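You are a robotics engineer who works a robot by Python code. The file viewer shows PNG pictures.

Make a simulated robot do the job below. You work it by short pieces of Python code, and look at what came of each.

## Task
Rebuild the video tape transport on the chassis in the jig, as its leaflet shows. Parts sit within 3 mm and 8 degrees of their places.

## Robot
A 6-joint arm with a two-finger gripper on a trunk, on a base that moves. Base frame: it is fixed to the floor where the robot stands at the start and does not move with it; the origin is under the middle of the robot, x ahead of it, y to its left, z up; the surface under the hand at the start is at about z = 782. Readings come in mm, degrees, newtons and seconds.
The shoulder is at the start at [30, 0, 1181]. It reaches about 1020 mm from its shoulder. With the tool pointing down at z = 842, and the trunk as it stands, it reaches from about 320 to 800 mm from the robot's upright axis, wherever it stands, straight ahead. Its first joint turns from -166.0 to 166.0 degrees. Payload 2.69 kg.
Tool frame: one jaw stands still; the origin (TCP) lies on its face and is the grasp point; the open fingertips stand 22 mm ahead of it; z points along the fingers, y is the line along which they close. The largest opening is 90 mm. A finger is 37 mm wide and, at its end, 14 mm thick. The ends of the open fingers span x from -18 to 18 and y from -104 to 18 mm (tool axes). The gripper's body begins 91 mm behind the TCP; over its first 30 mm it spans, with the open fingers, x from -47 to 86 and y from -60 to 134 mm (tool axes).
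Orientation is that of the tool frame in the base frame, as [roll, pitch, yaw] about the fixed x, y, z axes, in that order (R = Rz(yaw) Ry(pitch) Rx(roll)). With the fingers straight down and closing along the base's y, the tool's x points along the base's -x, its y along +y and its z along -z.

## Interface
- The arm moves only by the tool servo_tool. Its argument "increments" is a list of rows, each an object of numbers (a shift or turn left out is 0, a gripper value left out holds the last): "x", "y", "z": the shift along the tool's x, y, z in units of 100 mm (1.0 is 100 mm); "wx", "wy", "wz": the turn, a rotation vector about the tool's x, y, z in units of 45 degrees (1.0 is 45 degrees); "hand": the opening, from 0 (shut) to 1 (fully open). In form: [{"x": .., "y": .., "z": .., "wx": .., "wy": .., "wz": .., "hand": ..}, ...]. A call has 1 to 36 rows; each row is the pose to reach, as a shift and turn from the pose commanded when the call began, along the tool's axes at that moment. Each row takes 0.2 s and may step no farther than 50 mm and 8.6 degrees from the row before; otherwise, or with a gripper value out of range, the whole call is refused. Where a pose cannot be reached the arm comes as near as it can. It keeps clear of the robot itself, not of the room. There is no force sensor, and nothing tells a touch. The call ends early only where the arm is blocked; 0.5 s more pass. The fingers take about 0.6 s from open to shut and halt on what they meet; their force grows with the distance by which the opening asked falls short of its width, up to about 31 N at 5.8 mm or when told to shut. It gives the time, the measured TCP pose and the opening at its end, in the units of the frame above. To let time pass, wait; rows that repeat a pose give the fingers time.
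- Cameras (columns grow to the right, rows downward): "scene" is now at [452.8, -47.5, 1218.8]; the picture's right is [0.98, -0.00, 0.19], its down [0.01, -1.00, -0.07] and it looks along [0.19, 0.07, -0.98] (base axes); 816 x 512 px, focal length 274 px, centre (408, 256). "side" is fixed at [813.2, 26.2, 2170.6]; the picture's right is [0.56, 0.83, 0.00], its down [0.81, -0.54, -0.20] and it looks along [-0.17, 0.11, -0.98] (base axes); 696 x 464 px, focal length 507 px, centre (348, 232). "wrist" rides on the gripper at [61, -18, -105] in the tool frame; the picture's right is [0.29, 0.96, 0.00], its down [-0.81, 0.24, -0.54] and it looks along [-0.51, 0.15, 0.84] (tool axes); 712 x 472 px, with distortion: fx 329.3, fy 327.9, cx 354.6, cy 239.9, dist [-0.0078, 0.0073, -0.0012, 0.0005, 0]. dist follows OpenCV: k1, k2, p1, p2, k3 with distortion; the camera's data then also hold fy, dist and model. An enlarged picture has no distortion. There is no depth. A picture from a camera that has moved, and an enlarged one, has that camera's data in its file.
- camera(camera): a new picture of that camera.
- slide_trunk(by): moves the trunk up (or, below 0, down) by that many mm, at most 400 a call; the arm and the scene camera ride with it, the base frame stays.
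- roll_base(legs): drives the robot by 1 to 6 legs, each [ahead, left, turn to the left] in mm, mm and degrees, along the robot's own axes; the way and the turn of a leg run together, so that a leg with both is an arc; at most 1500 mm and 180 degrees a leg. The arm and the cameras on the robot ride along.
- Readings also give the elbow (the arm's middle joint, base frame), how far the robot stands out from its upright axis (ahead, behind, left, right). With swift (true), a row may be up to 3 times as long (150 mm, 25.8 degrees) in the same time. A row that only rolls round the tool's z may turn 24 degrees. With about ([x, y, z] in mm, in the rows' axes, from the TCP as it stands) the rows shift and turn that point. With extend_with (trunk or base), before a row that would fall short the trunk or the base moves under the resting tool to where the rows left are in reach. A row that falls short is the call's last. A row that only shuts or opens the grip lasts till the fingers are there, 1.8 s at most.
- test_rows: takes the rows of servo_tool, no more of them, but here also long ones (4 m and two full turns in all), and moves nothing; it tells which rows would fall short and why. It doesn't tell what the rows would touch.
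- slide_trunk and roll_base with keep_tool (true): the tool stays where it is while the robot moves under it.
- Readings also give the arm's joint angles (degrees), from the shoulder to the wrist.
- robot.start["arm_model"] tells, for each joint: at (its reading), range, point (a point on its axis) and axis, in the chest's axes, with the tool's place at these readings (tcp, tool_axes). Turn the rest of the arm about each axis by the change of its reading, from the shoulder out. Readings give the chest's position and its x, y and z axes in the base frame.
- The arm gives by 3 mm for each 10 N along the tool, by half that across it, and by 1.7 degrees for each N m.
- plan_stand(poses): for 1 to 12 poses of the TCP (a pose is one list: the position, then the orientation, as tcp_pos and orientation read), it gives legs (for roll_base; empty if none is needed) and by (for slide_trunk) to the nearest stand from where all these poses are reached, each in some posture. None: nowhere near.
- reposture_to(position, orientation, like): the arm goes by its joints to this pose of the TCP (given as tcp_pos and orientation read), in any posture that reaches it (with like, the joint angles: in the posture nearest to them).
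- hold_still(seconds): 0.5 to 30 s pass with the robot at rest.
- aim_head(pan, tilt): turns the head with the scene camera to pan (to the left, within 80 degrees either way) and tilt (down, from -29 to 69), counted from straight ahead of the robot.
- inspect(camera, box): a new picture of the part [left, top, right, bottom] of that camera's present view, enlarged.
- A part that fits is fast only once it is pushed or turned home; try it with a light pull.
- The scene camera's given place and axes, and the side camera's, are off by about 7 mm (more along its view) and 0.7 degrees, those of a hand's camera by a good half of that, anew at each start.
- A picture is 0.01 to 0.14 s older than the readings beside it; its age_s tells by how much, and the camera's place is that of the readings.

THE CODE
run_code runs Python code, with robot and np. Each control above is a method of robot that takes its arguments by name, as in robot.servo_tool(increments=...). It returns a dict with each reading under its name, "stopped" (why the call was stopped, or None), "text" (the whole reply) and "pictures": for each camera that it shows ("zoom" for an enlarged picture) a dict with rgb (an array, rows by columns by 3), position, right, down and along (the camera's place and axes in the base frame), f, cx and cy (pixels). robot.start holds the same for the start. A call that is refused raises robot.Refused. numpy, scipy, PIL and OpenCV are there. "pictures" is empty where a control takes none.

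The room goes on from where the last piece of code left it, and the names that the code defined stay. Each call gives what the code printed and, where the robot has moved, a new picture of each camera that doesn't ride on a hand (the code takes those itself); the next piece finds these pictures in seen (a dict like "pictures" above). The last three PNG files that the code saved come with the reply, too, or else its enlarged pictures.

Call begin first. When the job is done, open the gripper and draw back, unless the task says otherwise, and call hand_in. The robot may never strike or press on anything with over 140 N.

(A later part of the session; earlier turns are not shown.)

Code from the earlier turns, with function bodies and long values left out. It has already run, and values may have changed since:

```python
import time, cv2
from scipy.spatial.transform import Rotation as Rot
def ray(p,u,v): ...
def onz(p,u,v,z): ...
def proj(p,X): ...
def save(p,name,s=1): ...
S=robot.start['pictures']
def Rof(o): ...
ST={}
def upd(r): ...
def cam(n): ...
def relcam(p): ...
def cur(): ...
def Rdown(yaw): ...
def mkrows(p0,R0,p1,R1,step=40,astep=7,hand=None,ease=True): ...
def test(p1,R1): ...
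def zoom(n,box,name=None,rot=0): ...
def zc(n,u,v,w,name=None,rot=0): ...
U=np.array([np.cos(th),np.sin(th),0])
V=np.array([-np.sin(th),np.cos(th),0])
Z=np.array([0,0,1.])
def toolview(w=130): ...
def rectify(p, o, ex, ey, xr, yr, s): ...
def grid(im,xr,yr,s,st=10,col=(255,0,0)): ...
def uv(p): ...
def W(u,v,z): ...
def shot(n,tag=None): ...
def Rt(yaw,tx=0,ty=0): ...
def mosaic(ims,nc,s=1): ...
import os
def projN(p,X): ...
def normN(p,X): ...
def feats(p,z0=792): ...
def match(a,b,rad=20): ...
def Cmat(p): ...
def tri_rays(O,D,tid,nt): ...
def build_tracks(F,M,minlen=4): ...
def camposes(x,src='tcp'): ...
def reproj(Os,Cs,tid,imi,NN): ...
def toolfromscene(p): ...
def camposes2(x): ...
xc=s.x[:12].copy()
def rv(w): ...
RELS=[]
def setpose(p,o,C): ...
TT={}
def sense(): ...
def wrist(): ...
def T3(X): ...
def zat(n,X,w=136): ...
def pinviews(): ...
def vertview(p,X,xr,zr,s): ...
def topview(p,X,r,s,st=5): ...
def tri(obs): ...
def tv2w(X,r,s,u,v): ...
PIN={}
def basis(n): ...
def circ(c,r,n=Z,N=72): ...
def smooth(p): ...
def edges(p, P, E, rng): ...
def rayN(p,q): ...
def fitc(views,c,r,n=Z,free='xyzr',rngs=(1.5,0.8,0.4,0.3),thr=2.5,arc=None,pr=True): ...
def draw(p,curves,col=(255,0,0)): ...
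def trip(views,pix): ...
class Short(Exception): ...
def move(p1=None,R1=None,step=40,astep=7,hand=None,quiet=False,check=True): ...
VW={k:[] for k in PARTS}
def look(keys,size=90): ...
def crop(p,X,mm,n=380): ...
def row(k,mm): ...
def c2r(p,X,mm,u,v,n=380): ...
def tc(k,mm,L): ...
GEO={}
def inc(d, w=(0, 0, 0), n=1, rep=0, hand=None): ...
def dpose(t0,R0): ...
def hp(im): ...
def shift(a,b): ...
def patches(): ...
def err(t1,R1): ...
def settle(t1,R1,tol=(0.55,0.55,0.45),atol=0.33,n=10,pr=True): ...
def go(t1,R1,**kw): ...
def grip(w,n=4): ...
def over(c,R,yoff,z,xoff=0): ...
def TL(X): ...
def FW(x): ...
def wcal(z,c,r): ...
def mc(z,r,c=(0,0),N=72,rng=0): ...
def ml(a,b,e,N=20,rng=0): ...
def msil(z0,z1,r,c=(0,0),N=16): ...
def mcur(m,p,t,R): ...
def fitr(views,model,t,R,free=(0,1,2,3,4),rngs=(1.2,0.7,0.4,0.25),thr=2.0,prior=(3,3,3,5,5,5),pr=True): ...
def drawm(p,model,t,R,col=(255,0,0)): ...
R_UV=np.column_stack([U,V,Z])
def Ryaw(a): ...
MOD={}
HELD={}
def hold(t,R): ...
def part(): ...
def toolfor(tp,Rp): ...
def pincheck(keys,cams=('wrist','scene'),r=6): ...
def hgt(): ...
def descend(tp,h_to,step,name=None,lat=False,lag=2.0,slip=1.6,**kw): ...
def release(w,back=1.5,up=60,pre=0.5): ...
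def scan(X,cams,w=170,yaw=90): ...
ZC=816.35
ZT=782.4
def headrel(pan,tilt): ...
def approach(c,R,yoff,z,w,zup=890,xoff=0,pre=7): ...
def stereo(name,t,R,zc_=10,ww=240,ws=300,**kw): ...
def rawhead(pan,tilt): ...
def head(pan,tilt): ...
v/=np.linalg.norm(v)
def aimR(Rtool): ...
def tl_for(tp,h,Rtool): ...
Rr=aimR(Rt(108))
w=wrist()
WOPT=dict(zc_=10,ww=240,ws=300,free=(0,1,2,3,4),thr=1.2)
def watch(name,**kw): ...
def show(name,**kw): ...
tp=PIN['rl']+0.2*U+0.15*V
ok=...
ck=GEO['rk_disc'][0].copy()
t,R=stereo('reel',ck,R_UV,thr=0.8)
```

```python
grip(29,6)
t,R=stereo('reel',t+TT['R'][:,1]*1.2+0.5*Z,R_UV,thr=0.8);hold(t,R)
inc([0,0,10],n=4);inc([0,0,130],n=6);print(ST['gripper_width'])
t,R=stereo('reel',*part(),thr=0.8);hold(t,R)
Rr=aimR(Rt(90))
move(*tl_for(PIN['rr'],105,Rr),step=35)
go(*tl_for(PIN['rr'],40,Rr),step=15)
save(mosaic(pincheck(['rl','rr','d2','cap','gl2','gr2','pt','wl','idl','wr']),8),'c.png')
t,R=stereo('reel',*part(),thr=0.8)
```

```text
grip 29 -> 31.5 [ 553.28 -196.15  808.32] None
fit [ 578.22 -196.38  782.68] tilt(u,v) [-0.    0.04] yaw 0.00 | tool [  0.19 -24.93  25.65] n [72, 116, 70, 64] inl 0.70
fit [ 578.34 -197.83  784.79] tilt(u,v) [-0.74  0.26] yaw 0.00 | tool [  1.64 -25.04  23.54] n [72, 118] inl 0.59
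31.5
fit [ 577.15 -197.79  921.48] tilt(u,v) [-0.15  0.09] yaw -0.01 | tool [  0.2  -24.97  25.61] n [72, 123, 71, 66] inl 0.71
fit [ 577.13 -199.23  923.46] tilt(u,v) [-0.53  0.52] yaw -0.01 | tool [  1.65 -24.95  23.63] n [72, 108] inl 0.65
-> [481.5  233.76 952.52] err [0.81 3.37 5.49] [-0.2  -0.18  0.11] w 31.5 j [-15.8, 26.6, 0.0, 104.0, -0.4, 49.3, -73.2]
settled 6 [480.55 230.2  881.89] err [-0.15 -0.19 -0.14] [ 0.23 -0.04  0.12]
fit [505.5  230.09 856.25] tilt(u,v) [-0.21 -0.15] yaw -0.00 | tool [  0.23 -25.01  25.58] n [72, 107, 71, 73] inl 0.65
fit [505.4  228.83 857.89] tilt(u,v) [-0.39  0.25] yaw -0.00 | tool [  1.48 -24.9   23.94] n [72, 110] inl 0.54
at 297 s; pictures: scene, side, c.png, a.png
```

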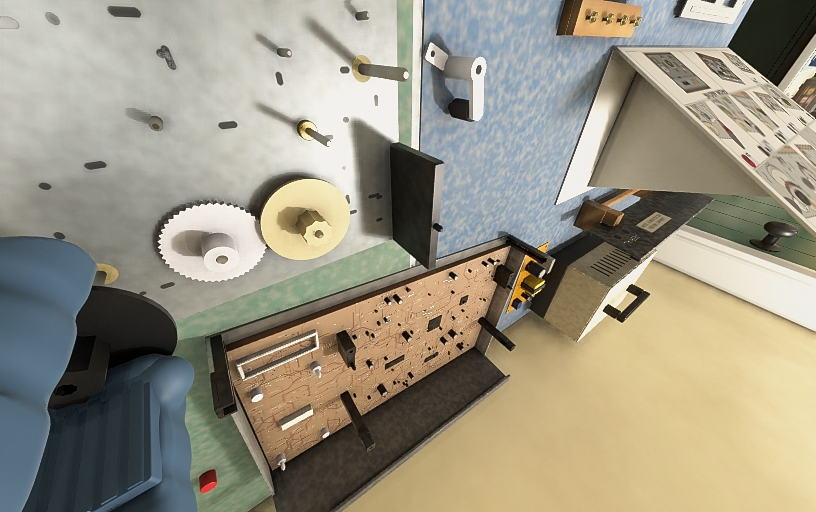

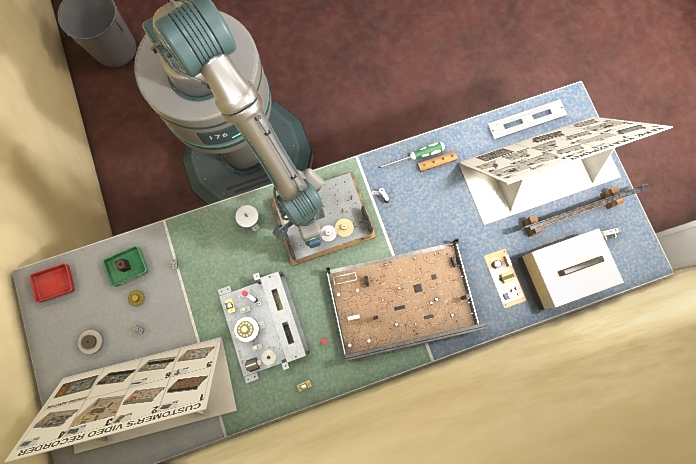

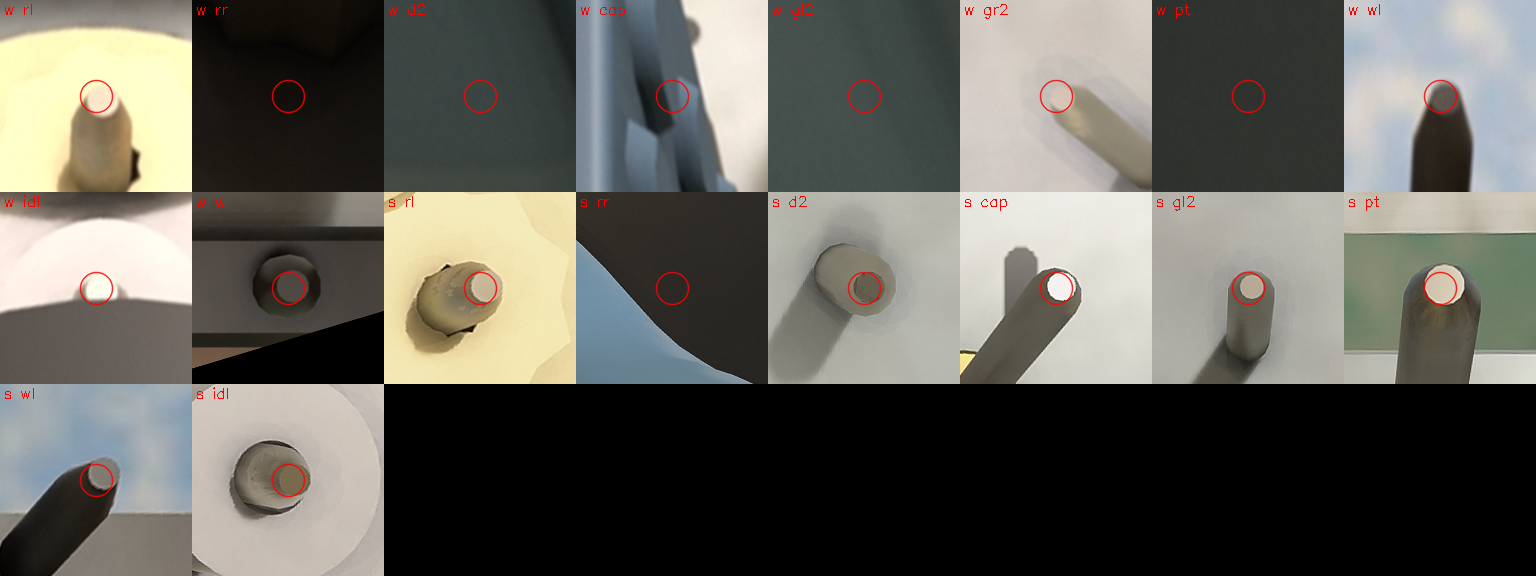

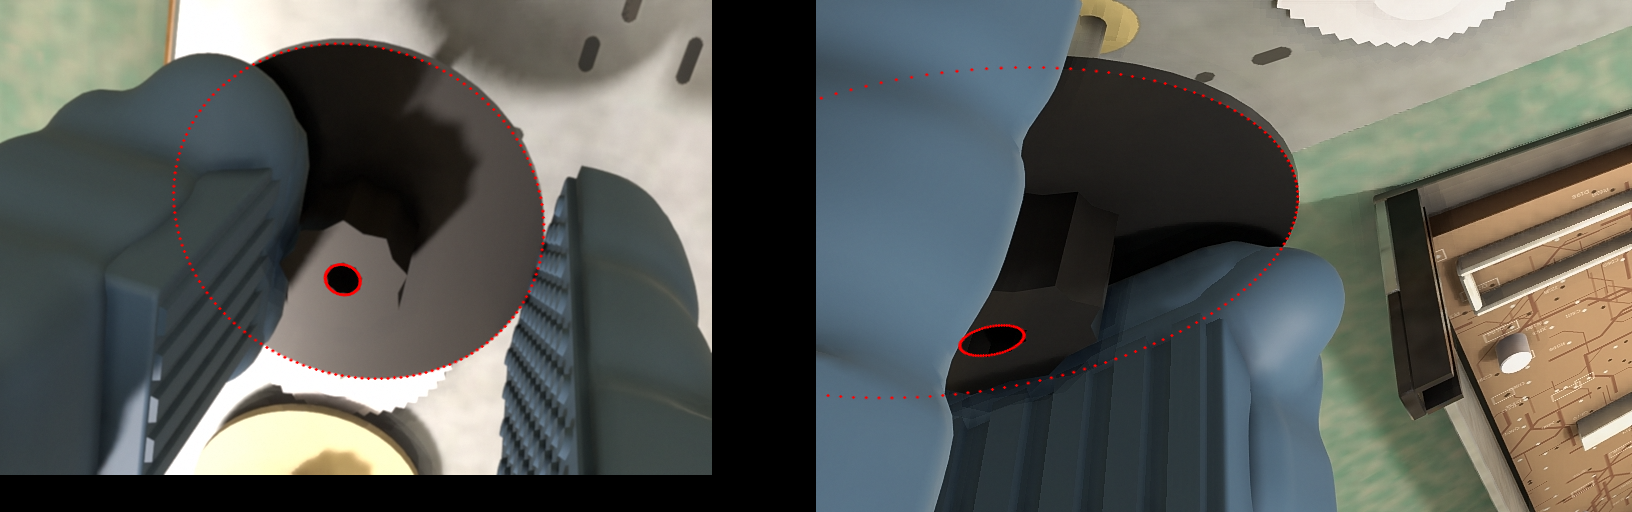

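```python
hold(t,R);WOPT['thr']=0.8
tp=PIN['rr']+0.2*U+0.05*V
descend(tp,29,5,None,lat=True)
settle(*tl_for(tp,28,Rr),tol=(.5,.5,.8))
ok=descend(tp,20,1.3,'reel')
if ok: ok=descend(tp,0.3,2.2,'reel',lag=2.6)
show('reel')
if ok and hgt()<1.5: release(40,up=100)
```

```text
h 34.4 lat -0.31 0.49 lag -0.0 w 31.5
h 28.7 lat -0.09 -0.16 lag -0.2 w 31.5
settled 0 [480.77 230.16 870.75] err [-0.08 -0.31  0.76] [0.22 0.02 0.11]
h 27.8 lat -0.44 -0.54 lag 0.3 w 31.5 inhand [-0.03  0.08 -0.07] tilt [-0.  -0.4]
h 27.3 lat -0.61 0.08 lag 1.0 w 31.5 inhand [-0.03  0.06 -0.06] tilt [-0.06 -0.36]
h 25.7 lat -0.75 -0.23 lag 0.7 w 31.5 inhand [-0.06  0.07 -0.09] tilt [ 0.06 -0.38]
h 24.4 lat -0.46 0.05 lag 0.6 w 31.5 inhand [-0.    0.04  0.01] tilt [-0.24 -0.31]
h 23.1 lat 0.36 -0.44 lag 0.6 w 31.5 inhand [-0.05  0.06 -0.06] tilt [ 0.03 -0.36]
h 21.6 lat 0.18 0.18 lag 0.3 w 31.5 inhand [-0.02  0.05 -0.02] tilt [-0.18 -0.32]
h 21.5 lat 0.18 0.12 lag 1.5 w 31.5 inhand [-0.07  0.06 -0.09] tilt [ 0.06 -0.35]
h 19.0 lat 0.28 0.36 lag -0.4 w 31.5 inhand [ 0.   -0.04 -0.02] tilt [-0.33  0.05]
h 16.9 lat 0.10 0.00 lag -0.4 w 31.5 inhand [-0.   -0.04 -0.01] tilt [-0.38  0.03]
h 14.3 lat 0.07 -0.31 lag -0.8 w 31.5 inhand [-0.01 -0.03 -0.01] tilt [-0.27  0.01]
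h 12.8 lat 0.10 -0.39 lag -0.2 w 31.5 inhand [ 0.02 -0.   -0.01] tilt [-0.37 -0.08]
h 10.0 lat 0.11 -0.40 lag -0.9 w 31.5 inhand [ 0.   -0.   -0.01] tilt [-0.36 -0.12]
h 8.1 lat 0.19 -0.41 lag -0.8 w 31.5 inhand [-0.02 -0.03 -0.02] tilt [-0.3  -0.02]
h 5.8 lat 0.11 -0.34 lag -1.0 w 31.5 inhand [ 0.02 -0.02  0.02] tilt [-0.58 -0.09]
h 4.1 lat 0.09 -0.37 lag -0.5 w 31.5 inhand [ 0.01 -0.01 -0.02] tilt [-0.48 -0.14]
h 2.2 lat 0.04 -0.32 lag -0.3 w 31.5 inhand [ 0.02  0.   -0.05] tilt [-0.49 -0.1 ]
h 0.4 lat 0.12 -0.30 lag 0.0 w 31.5 inhand [-0.03 -0.04 -0.07] tilt [-0.29 -0.02]
grip 40 -> 39.9 [479.72 229.75 842.08] None
at 311 s; pictures: scene, side, a.png
```

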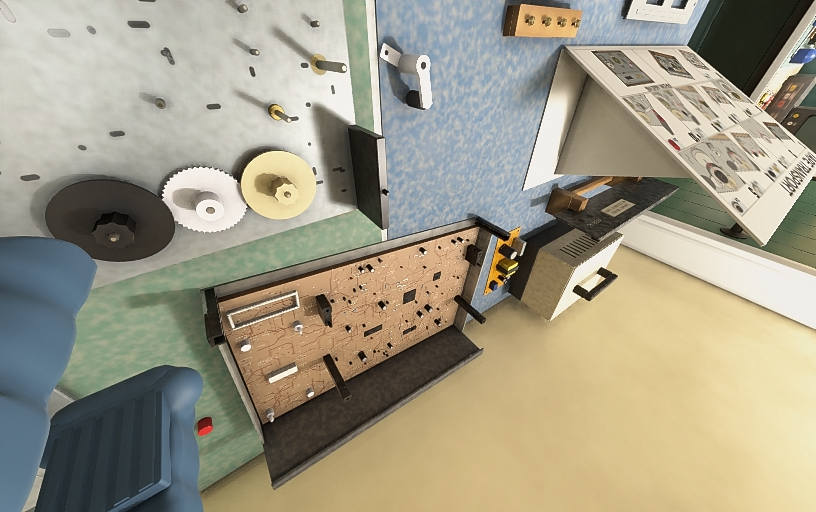

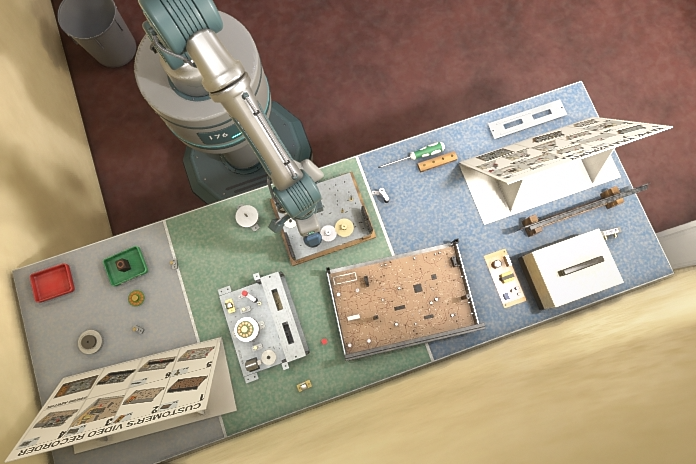

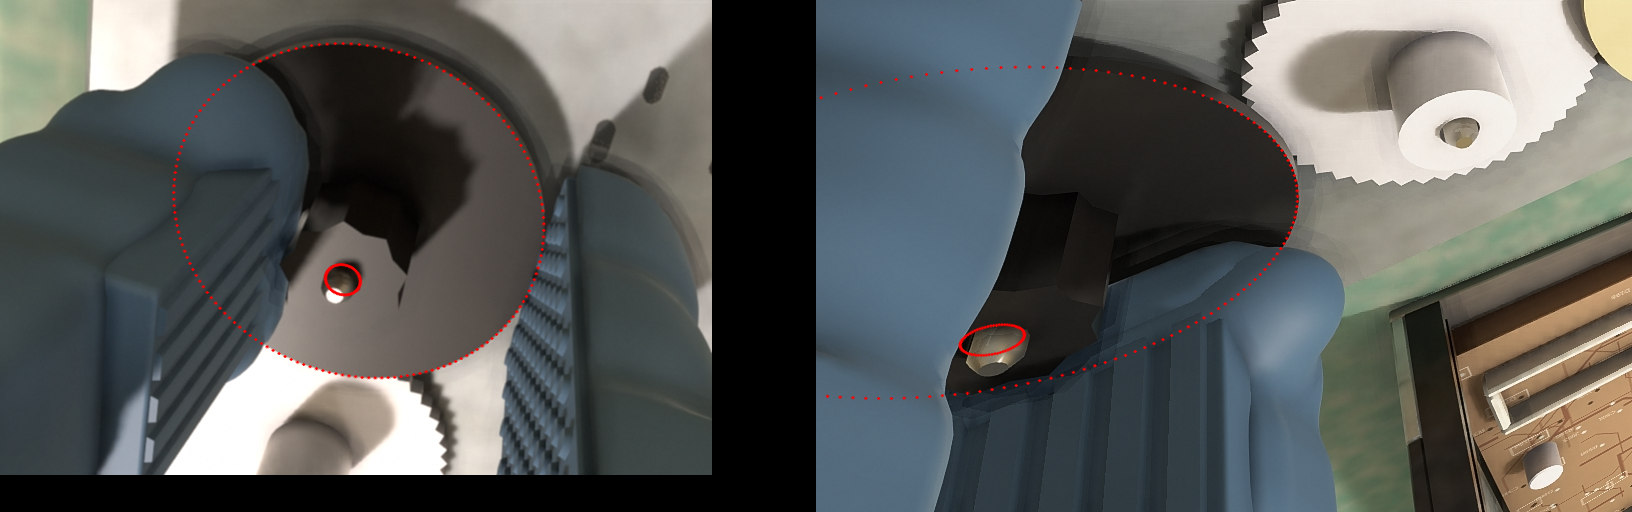

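```python
MOD['ld']=[mc(20,31,N=160),mc(4,2.33,(38,0),36),mc(4,2.33,(-38,0),36),msil(22,44,3),mc(49,1.5,N=24)]
cl=(GEO['ld_a'][0]+GEO['ld_b'][0])/2;cl[2]=ZT;d=T3(GEO['ld_b'][0]-GEO['ld_a'][0]);yl=np.degrees(np.arctan2(d[1],d[0]));print(yl)
t,R=fitr(VW['ld'],MOD['ld'],cl,Ryaw(yl),free=range(6),rngs=(.6,.4,.25))
save(mosaic([drawm(p,MOD['ld'],t,R) for p in VW['ld'][::2]],2),'b.png')
Rg=Rt(30+yl)
move(over(cl,Rg,33,940),Rg,hand=72/90)
approach(cl,Rg,32.0,805.7,72,zup=900,pre=22)
t,R=stereo('ld',cl,Ryaw(yl),ww=330,ws=380,free=range(6));print(T3(t-cl))
```

```text
17.922879563622445
fit [382.83  79.1  782.39] tilt(u,v) [-0.02  0.03] yaw 17.92 | tool [151.53  95.84 160.05] n [157, 36, 28, 28, 14, 160, 16, 36, 32, 21, 160, 36, 33, 32, 17] inl 0.85
-> [357.22 101.   939.67] err [-1.12 -0.23 -0.33] [ 0.04  0.18 -0.09] w 71.6 j [-1.8, 11.8, 0.0, 130.4, 0.2, 38.0, -45.3]
settled 1 [359.25 100.41 805.82] err [ 0.16 -0.16  0.12] [ 0.   -0.1  -0.01]
part in tool [  0.01 -31.74  23.46]
fit [383.24  78.56 782.26] tilt(u,v) [ 0.24 -0.22] yaw 18.16 | tool [  0.16 -32.42  23.6 ] n [141, 2, 36, 32, 12, 63, 34, 0, 22, 0] inl 0.63
fit [383.28  78.43 782.47] tilt(u,v) [ 0.05 -0.01] yaw 18.00 | tool [  0.23 -32.53  23.39] n [153, 0, 36, 32, 16] inl 0.76
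[ 0.4  -0.56 -0.14]
at 318 s; pictures: scene, side, b.png, a.png
```

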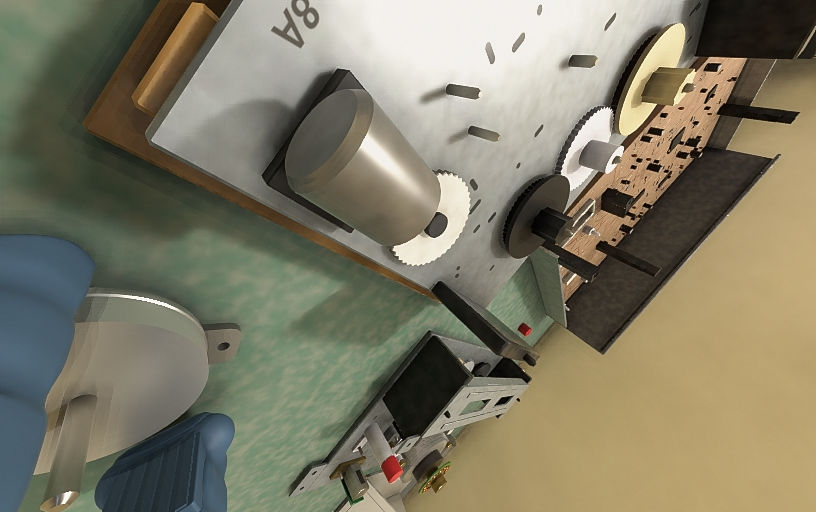

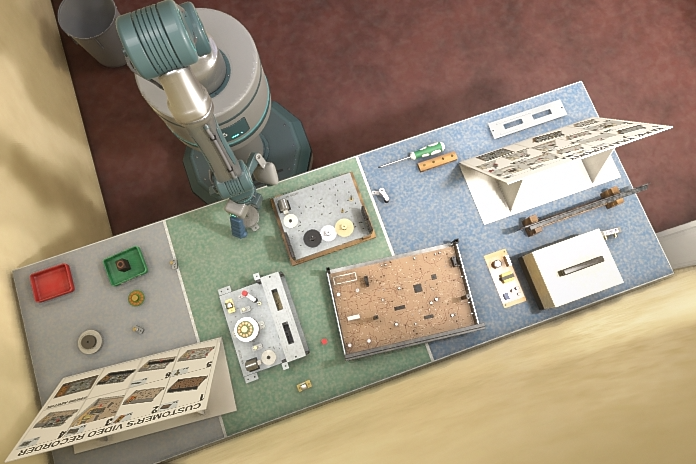

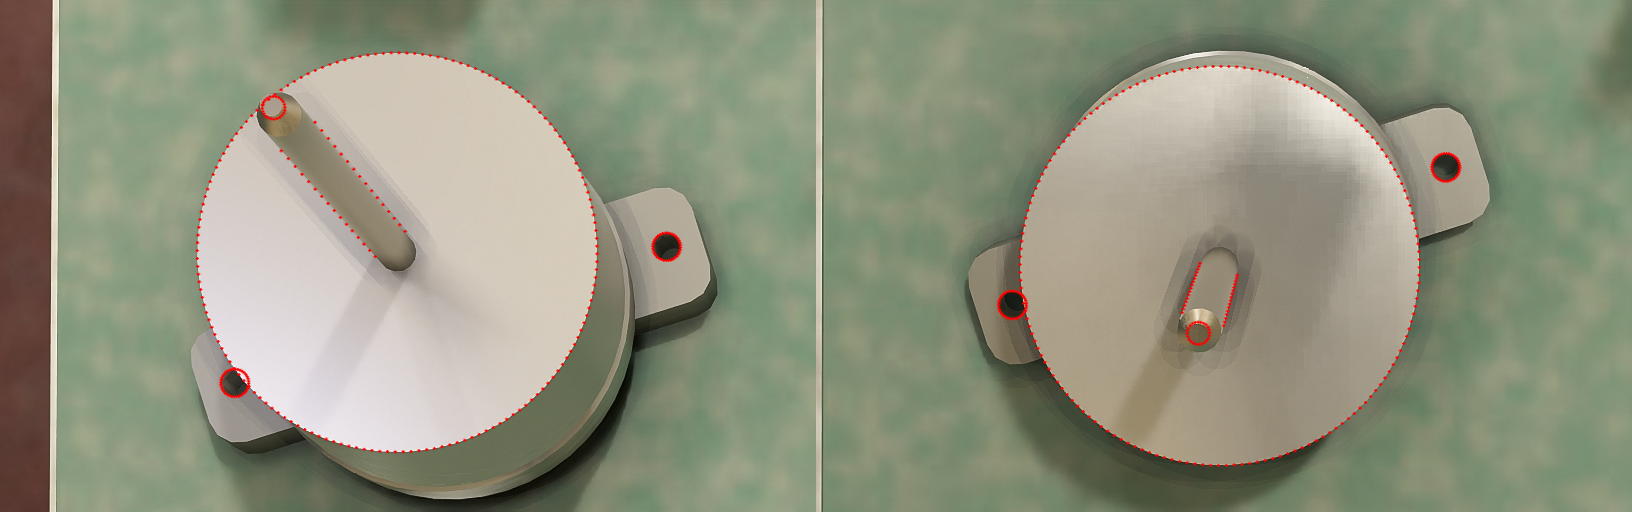

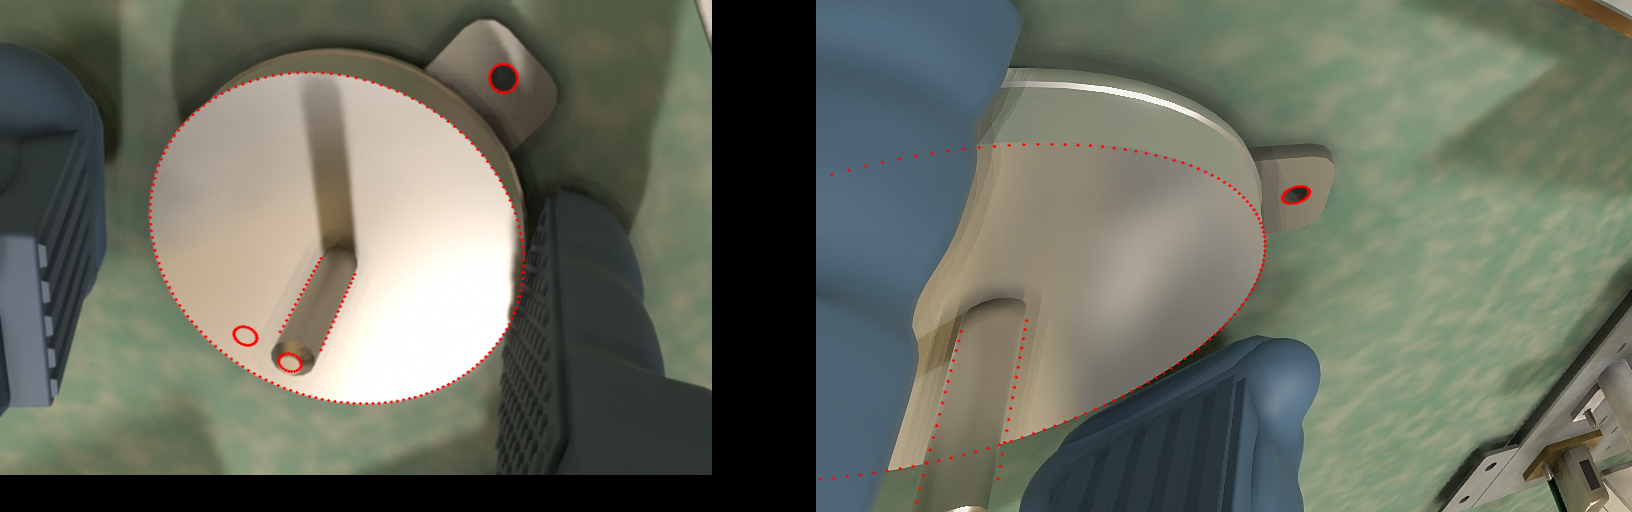

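```python
WOPT.update(zc_=14,ww=330,ws=420,free=range(6),thr=1.5)
def st(name,t=None,R=None,**kw):
    if t is None: t,R=part()
    o=dict(WOPT);o.update(kw);X=t+R@[0,0,o['zc_']];vs=[zat('wrist',X,o['ww'])]+([zat('scene',X,o['ws'])] if o['ws'] else [])
    t1,R1=fitr(vs,MOD[name],t,R,free=o['free'],thr=o['thr'],**{k:o[k] for k in('rngs','prior') if k in o})
    save(mosaic([drawm(p,MOD[name],t1,R1) for p in vs],2),'a.png');hold(t1,R1);return t1,R1
grip(57,6)
st('ld',t+TT['R'][:,1]*1.3,R)
inc([0,0,10],n=4);st('ld');inc([0,0,110],n=6);print(ST['gripper_width'])
st('ld')
def pairpose(a,b,h):
    c=(PIN[a]+PIN[b])/2;c[2]=ZC+h;d=T3(PIN[b]-PIN[a]);return c,Ryaw(np.degrees(np.arctan2(d[1],d[0])))
move(*toolfor(*pairpose('d1','d2',85)),step=30)
go(*toolfor(*pairpose('d1','d2',24)),step=15)
save(mosaic(pincheck(['d1','d2','cap','gl1','gl2','gr1','gr2','h2','idl','rr']),8),'c.png')
st('ld')
```

```text
grip 57 -> 60.6 [358.86 100.18 805.96] None
fit [381.95  79.5  782.4 ] tilt(u,v) [ 0.2  -0.41] yaw 18.36 | tool [ -0.14 -30.98  23.58] n [149, 0, 36, 31, 12, 54, 34, 0, 28, 15] inl 0.59
fit [382.38  79.64 792.04] tilt(u,v) [ 0.28 -0.42] yaw 18.25 | tool [ -0.16 -31.01  23.63] n [150, 0, 33, 32, 10, 56, 32, 0, 28, 15] inl 0.61
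60.6
fit [382.55  79.9  901.52] tilt(u,v) [ 0.2 -0.4] yaw 18.33 | tool [ -0.16 -31.01  23.64] n [147, 0, 36, 32, 15, 61, 29, 0, 32, 13] inl 0.53
-> [393.6  301.95 927.23] err [-2.47 -0.04  2.43] [ 0.1  -0.15  0.34] w 60.6 j [-26.8, 22.6, 0.0, 115.8, -0.4, 41.4, -2.0]
settled 3 [396.45 302.5  863.79] err [ 0.38  0.51 -0.01] [0.05 0.11 0.05]
fit [411.82 275.53 840.22] tilt(u,v) [ 0.5  -0.13] yaw 0.02 | tool [ -0.09 -30.93  23.71] n [127, 0, 31, 32, 9, 60, 30, 0, 22, 17] inl 0.57
at 328 s; pictures: scene, side, c.png, a.png
```

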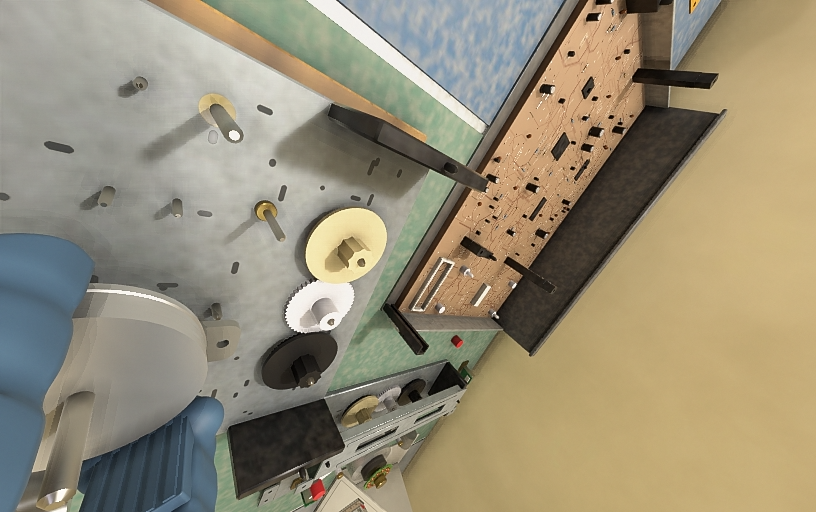

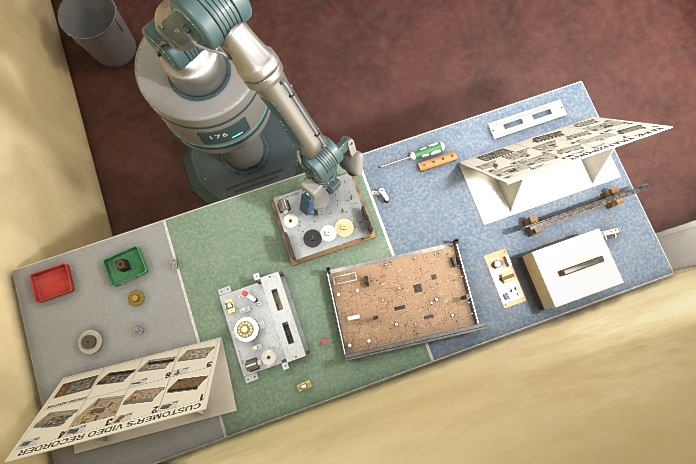

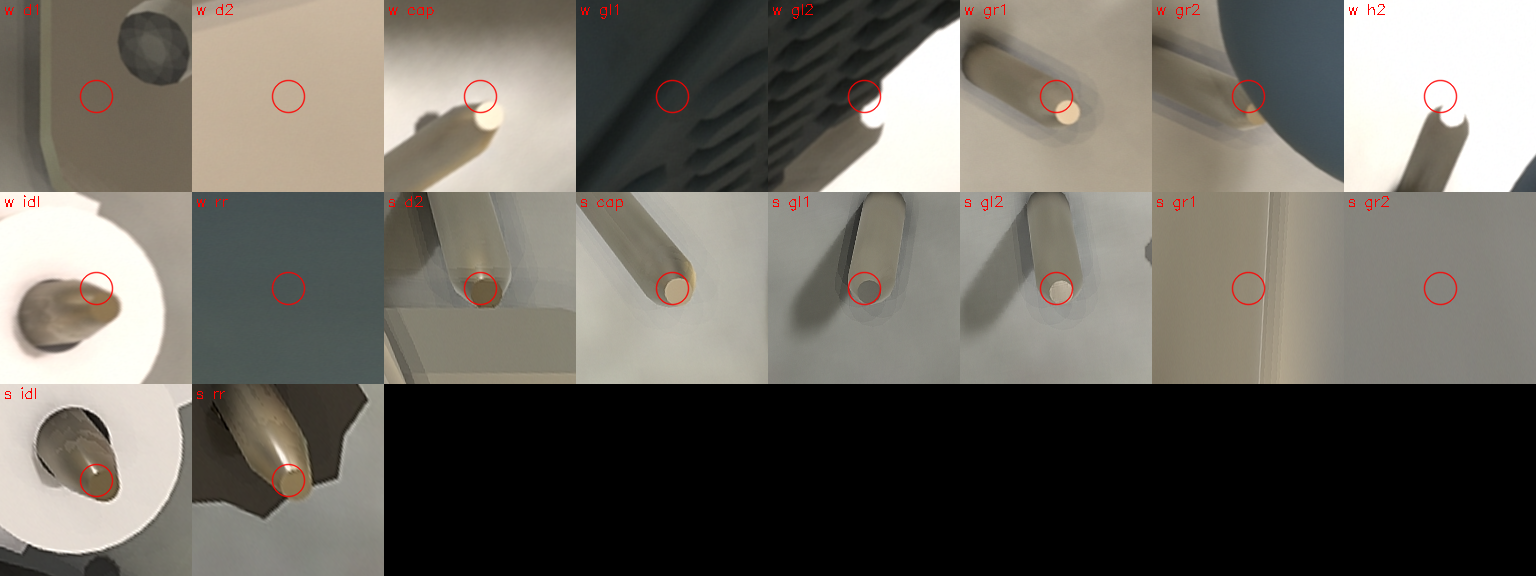

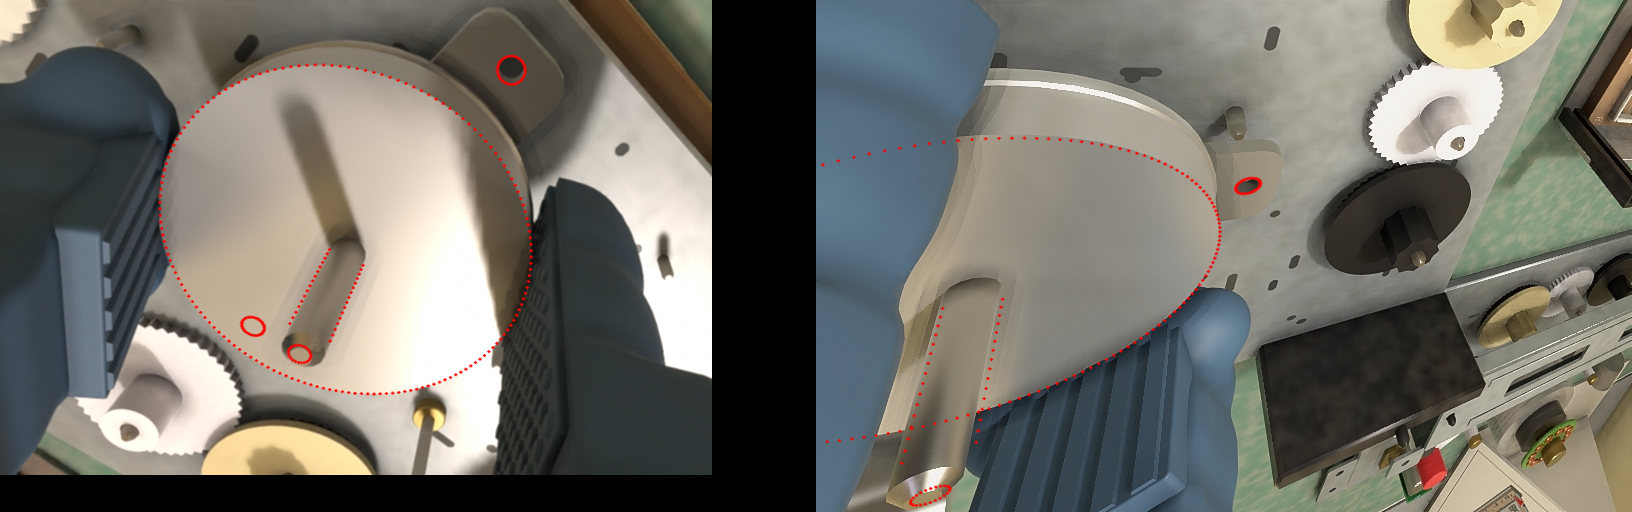

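```python
r=robot.hold_still(seconds=0.5);upd(r);print(r['text'])
sense();pw=robot.camera(camera='wrist')['pictures']['wrist']
ow,Cw=NOM_wrist
print('wrist given vs mine',TT['R'].T@(pw['position']-TT['t'])-ow,Rot.from_matrix(TT['R'].T@Cmat(pw)@Cw.T).as_rotvec(degrees=True))
A=np.array(RELS);print(len(A))
keep=[i for i in range(1,len(A)) if np.abs(A[i,:3]-A[i-1,:3]).max()>0.25]
B=A[keep];n=len(B)
for i in range(0,n,10): print(keep[i],B[i:i+10].mean(0),B[i:i+10].std(0))
```

```text
t: 328.3
tcp_pos: [459.7, 192.0, 864.5]
orientation: [-179.8, -0.3, -165.1]
gripper_width: 60.6
joint angles: [-26.7, 29.7, 0.0, 116.9, -0.3, 33.5, -1.8]
elbow: [224.8, 139.5, 1393.5]
trunk travel left (down, up): [-130.0, 410.0]
robot x, y, heading: [-33.6, 92.3, -13.7]
stands out: [519.0, 270.0, 329.0, 270.0]
chest position: [-30.5, 93.5, 1061.6]
chest axes: [[0.9713, -0.2378, -0.0027], [0.2378, 0.9713, -0.0012], [0.0029, 0.0005, 1.0]]
head pan, tilt: [-35.1, 38.1]
wrist given vs mine [0.46 0.38 0.25] [-0.1   0.01 -0.09]
342
2 [ 0.06 -0.19 -0.05 -0.04 -0.01 -0.01] [0.69 0.62 0.6  0.06 0.05 0.06]
14 [-0.07 -0.35  0.06 -0.04 -0.03 -0.02] [0.79 0.72 0.81 0.04 0.08 0.08]
34 [ 0.05 -0.22  0.27 -0.03  0.03  0.05] [0.53 0.57 0.72 0.01 0.05 0.01]
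60 [ 0.06 -0.05  0.04 -0.04  0.02  0.03] [0.53 0.56 0.34 0.02 0.04 0.05]
91 [ 0.46 -0.08 -0.11 -0.01 -0.    0.04] [0.5  0.86 0.29 0.01 0.02 0.01]
112 [ 0.12 -0.    0.2  -0.02  0.11  0.04] [0.38 0.25 0.44 0.01 0.01 0.01]
124 [-0.03 -0.36  0.32 -0.03  0.05  0.01] [0.41 0.42 0.54 0.03 0.06 0.02]
148 [-0.41 -0.35  0.36 -0.14  0.02 -0.01] [0.57 0.51 0.46 0.05 0.03 0.01]
165 [ 0.07 -0.07  0.37 -0.05  0.03 -0.01] [0.56 0.67 0.43 0.05 0.01 0.01]
176 [-0.01 -0.19  0.29 -0.06  0.    0.02] [0.4  0.85 0.54 0.04 0.04 0.05]
186 [-0.51 -0.04  0.28 -0.07 -0.01  0.05] [0.55 0.52 0.52 0.04 0.06 0.06]
205 [-0.01  0.12 -0.02 -0.03 -0.02  0.01] [0.42 0.71 0.7  0.07 0.06 0.03]
222 [-0.29 -0.06  0.32 -0.09  0.03 -0.09] [0.62 0.46 0.3  0.03 0.06 0.04]
239 [-0.33 -0.02  0.26 -0.1   0.08 -0.07] [0.53 0.71 0.53 0.02 0.05 0.03]
251 [-0.26  0.18  0.34 -0.11 -0.    0.01] [0.68 0.5  0.38 0.04 0.05 0.05]
267 [-0.05  0.33  0.31 -0.09  0.   -0.14] [0.58 0.5  0.61 0.05 0.05 0.05]
284 [-0.05  0.11  0.14 -0.    0.03 -0.09] [0.63 0.71 0.71 0.03 0.01 0.01]
298 [-0.22 -0.1   0.2  -0.    0.   -0.05] [0.41 0.49 0.53 0.03 0.03 0.03]
311 [-0.25 -0.02 -0.13 -0.1   0.02 -0.04] [0.72 0.5  0.62 0.06 0.03 0.04]
331 [-0.3   0.14  0.02 -0.09 -0.07 -0.  ] [0.58 0.36 0.51 0.03 0.08 0.06]
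at 328 s; pictures: scene, side
```

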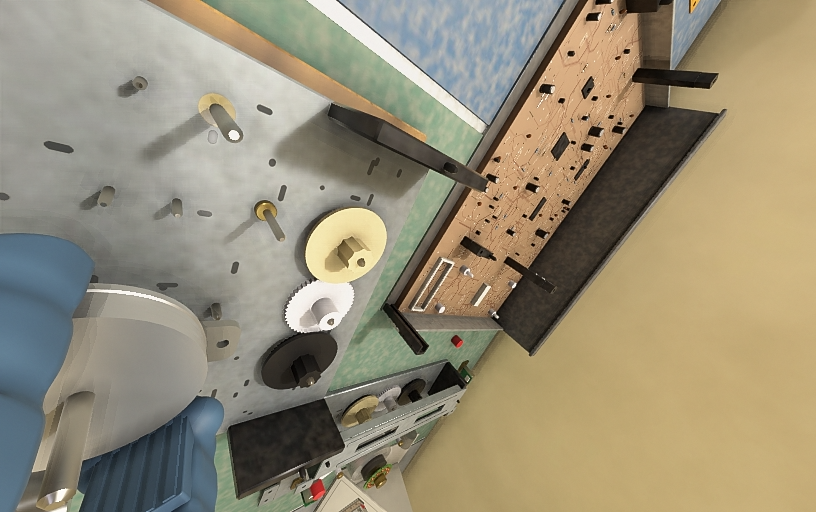

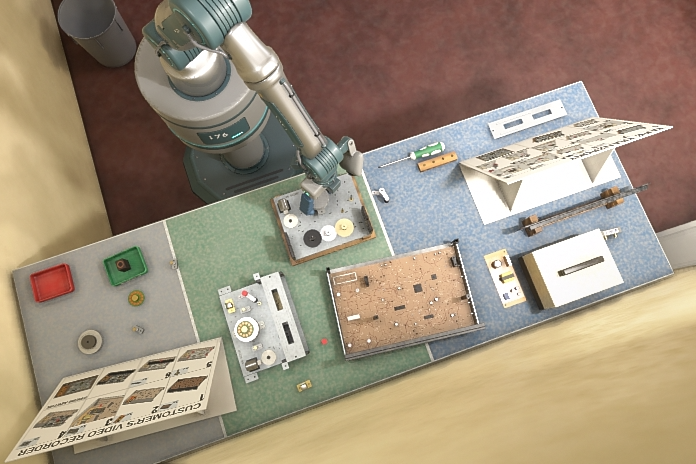

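```python
import glob
fs=sorted(glob.glob('*scene*.png'),key=os.path.getmtime);print(len(fs),fs[-5:],len(glob.glob('*')))
print(sorted(glob.glob('*'),key=os.path.getmtime)[-12:])
a=sense();w=wrist()
ims=[]
for X in (FW([0,0,22]),):
    ims.append(draw(zat('scene',X,200),[np.array([FW([x,0,22]) for x in np.arange(-18,19,2)]),np.array([FW([-18,0,z]) for z in np.arange(-20,23,2)])]))
    ims.append(draw(zat('wrist',X,160),[np.array([FW([x,0,22]) for x in np.arange(-18,19,2)]),np.array([FW([18,0,z]) for z in np.arange(-20,23,2)])]))
save(mosaic(ims,2),'a.png')
save(mosaic(pincheck(['cap','gl2','gr1','h2','idl']),8),'c.png')
```

```text
0 [] 7
['now.json', 'printed.txt', 'w.png', 'b.png', 'c.png', 'a.png', 'pics']
at 328 s; pictures: a.png, c.png
```

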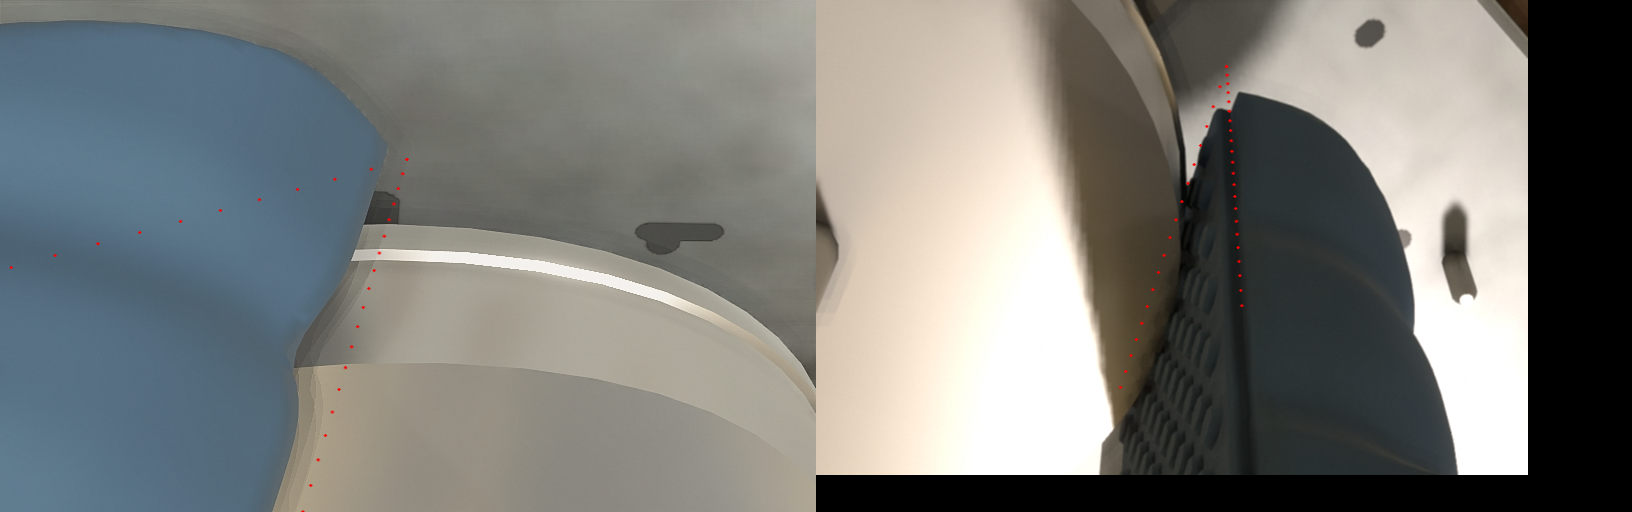

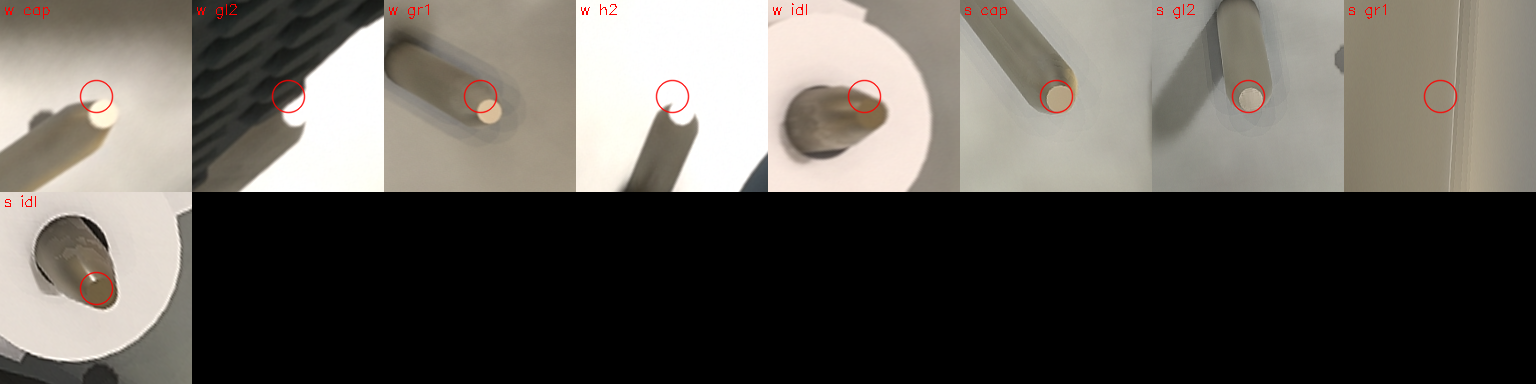

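```python
TIPR=dict(h1=.75,h2=.75,ps=.75,pt=1.25,gl1=.75,gl2=.75,cap=.87,rl=1,idl=1,rr=1,d1=1,d2=1,gr1=.75,gr2=.75,wl=1,wr=1)
OFF={'scene':np.zeros(3),'wrist':np.zeros(3)}   # tool-frame corrections of the camera places
_sense=sense
def sense():
    p=_sense();p['position']=p['position']+TT['R']@OFF['scene'];TT['wo']=TT['wo']+TT['R']@OFF['wrist'];return p
def ringscore(im,r,s):
    g=cv2.GaussianBlur(cv2.cvtColor(im,cv2.COLOR_RGB2GRAY).astype(np.float32),(0,0),1.3)
    gx=cv2.Sobel(g,cv2.CV_32F,1,0)/8;gy=cv2.Sobel(g,cv2.CV_32F,0,1)/8;m=np.hypot(gx,gy)+1.0;gx/=m;gy/=m
    n=int(r*s+4);y,x=np.mgrid[-n:n+1,-n:n+1].astype(np.float32);rr=np.hypot(x,y)+1e-6;k=np.exp(-(rr-r*s)**2/2);k/=k.sum()
    f=lambda a,b:cv2.filter2D(a,-1,(k*b).astype(np.float32))
    return f(gx*gx-gy*gy,(x*x-y*y)/rr**2)+f(2*gx*gy,2*x*y/rr**2)
def register(keys,cams=('wrist','scene'),rng=2.0,apply=True,name='c.png'):
    sense();s=16;r=6;ims=[]
    for c in cams:
        base=TT['scene'] if c=='scene' else setpose(dict(S['wrist']),TT['wo'],TT['wC']);L=[]
        for k in keys:
            X=PIN[k];q=proj(base,X)
            if (X-base['position'])@base['along']<10 or not(8<q[0]<base['rgb'].shape[1]-8 and 8<q[1]<base['rgb'].shape[0]-8): continue
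            im=topview(zat(c,X,136),X,r,s,0)[:2*s*r,:2*s*r].copy();n=int(rng*s);sc=ringscore(im,TIPR[k],s)[s*r-n:s*r+n+1,s*r-n:s*r+n+1];L.append((k,im,sc))
        if not L: continue
        tot=sum(cv2.GaussianBlur(np.maximum(sc,0)**2,(0,0),2.5) for k,im,sc in L);j,i=np.unravel_index(tot.argmax(),tot.shape);ds=[]
        for k,im,sc in L:
            m=np.full_like(sc,-1);m[max(j-7,0):j+8,max(i-7,0):i+8]=sc[max(j-7,0):j+8,max(i-7,0):i+8];jj,ii=np.unravel_index(m.argmax(),m.shape)
            if m.max()>0.4:
                ds.append([(ii-n)/s,-(jj-n)/s]);cv2.circle(im,(s*r+ii-n,s*r+jj-n),int(TIPR[k]*s),(0,200,0),1,cv2.LINE_AA)
                cv2.drawMarker(im,(s*r,s*r),(255,0,0),0,8,1);cv2.putText(im,'%s %s %.2f'%(c[0],k,m.max()),(3,14),0,0.5,(255,0,0),1);ims.append(im)
        if ds:
            d=np.median(ds,0);print(c,'pins appear at',d,'sd',np.std(ds,0),len(ds))
            if apply: OFF[c]=OFF[c]-TT['R'].T@W(d[0],d[1],0)
    sense();print('OFF',OFF)
    if ims: save(mosaic(ims,8),name)
register(['d1','d2','cap','gl1','gl2','gr1','gr2','h2','h1','idl','rr','rl','pt'])
st('ld');print(dpose(*toolfor(*pairpose('d1','d2',24))))
```

```text
wrist pins appear at [ 0.5  -1.06] sd [0.08 0.07] 7
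scene pins appear at [ 0.25 -0.22] sd [0.1 0.1] 8
OFF {'scene': array([ 0.11,  0.31, -0.  ]), 'wrist': array([-0.09,  1.17, -0.01])}
fit [411.14 276.47 840.74] tilt(u,v) [0.41 0.27] yaw -0.15 | tool [ -0.03 -29.89  23.29] n [140, 0, 30, 32, 20, 79, 29, 0, 31, 16] inl 0.66
(array([-0.15,  1.68,  0.37]), array([-0.28,  0.41, -0.22]))
at 328 s; pictures: c.png, a.png
```

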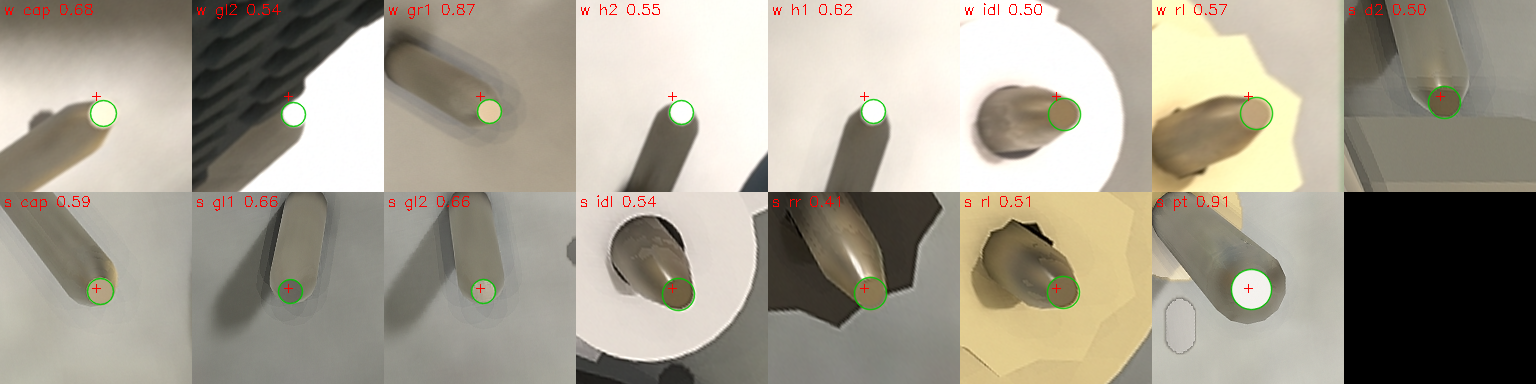

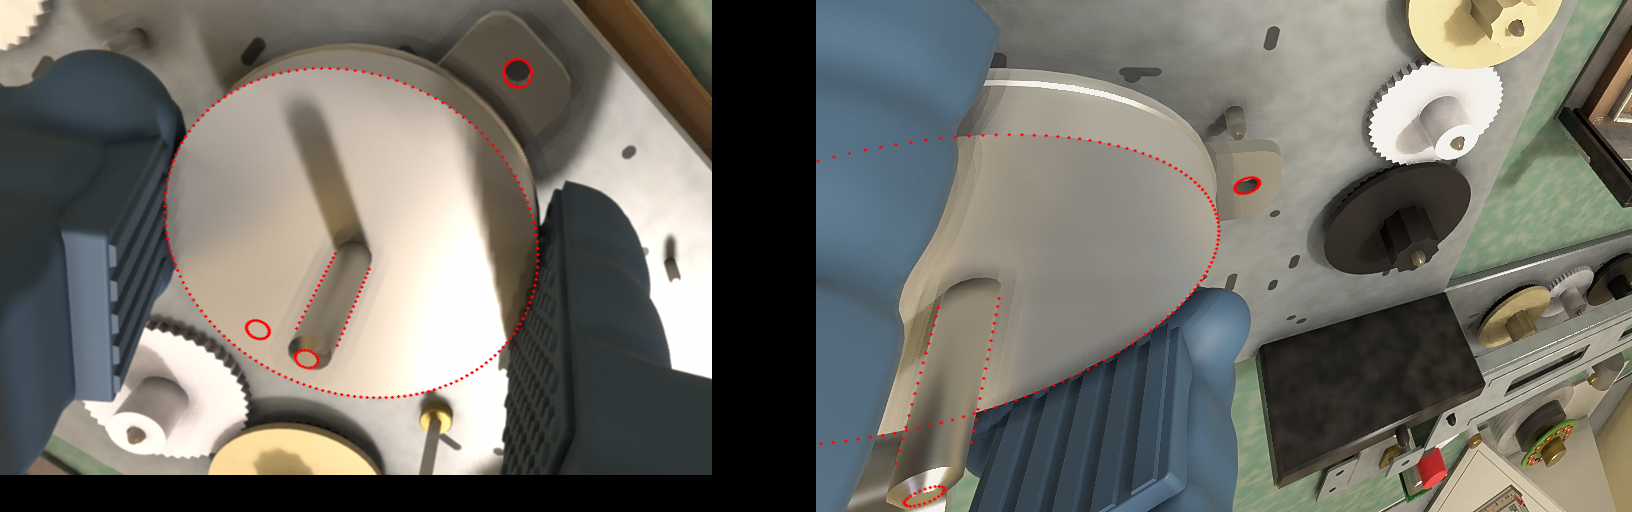

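```python
KD=['d1','d2','cap','gl1','gl2','gr1','gr2','h2','h1','idl','rr','rl','pt']
def off_target(tp,Rp):
    t,R=part();print('part-target',T3(t-tp)[:2],'h %.1f'%hgt(),'rot',T3(Rot.from_matrix(R@Rp.T).as_rotvec(degrees=True)))
go(*toolfor(*pairpose('d1','d2',13)),step=6,tol=(.45,.45,.8))
register(KD);st('ld');off_target(*pairpose('d1','d2',13))
```

```text
settled 0 [396.15 300.47 852.77] err [-0.34 -0.42  0.25] [-0.03  0.11 -0.18]
wrist pins appear at [0.06 0.  ] sd [0.07 0.07] 7
scene pins appear at [-0.06  0.12] sd [0.09 0.09] 7
OFF {'scene': array([ 0.12,  0.17, -0.  ]), 'wrist': array([-0.04,  1.2 , -0.01])}
fit [411.09 274.42 829.56] tilt(u,v) [0.09 0.05] yaw -0.13 | tool [  0.   -29.94  23.32] n [148, 0, 31, 30, 21, 79, 26, 0, 31, 16] inl 0.64
part-target [-0.46 -0.54] h 13.2 rot [-0.05  0.09 -0.2 ]
at 329 s; pictures: scene, side, c.png, a.png
```

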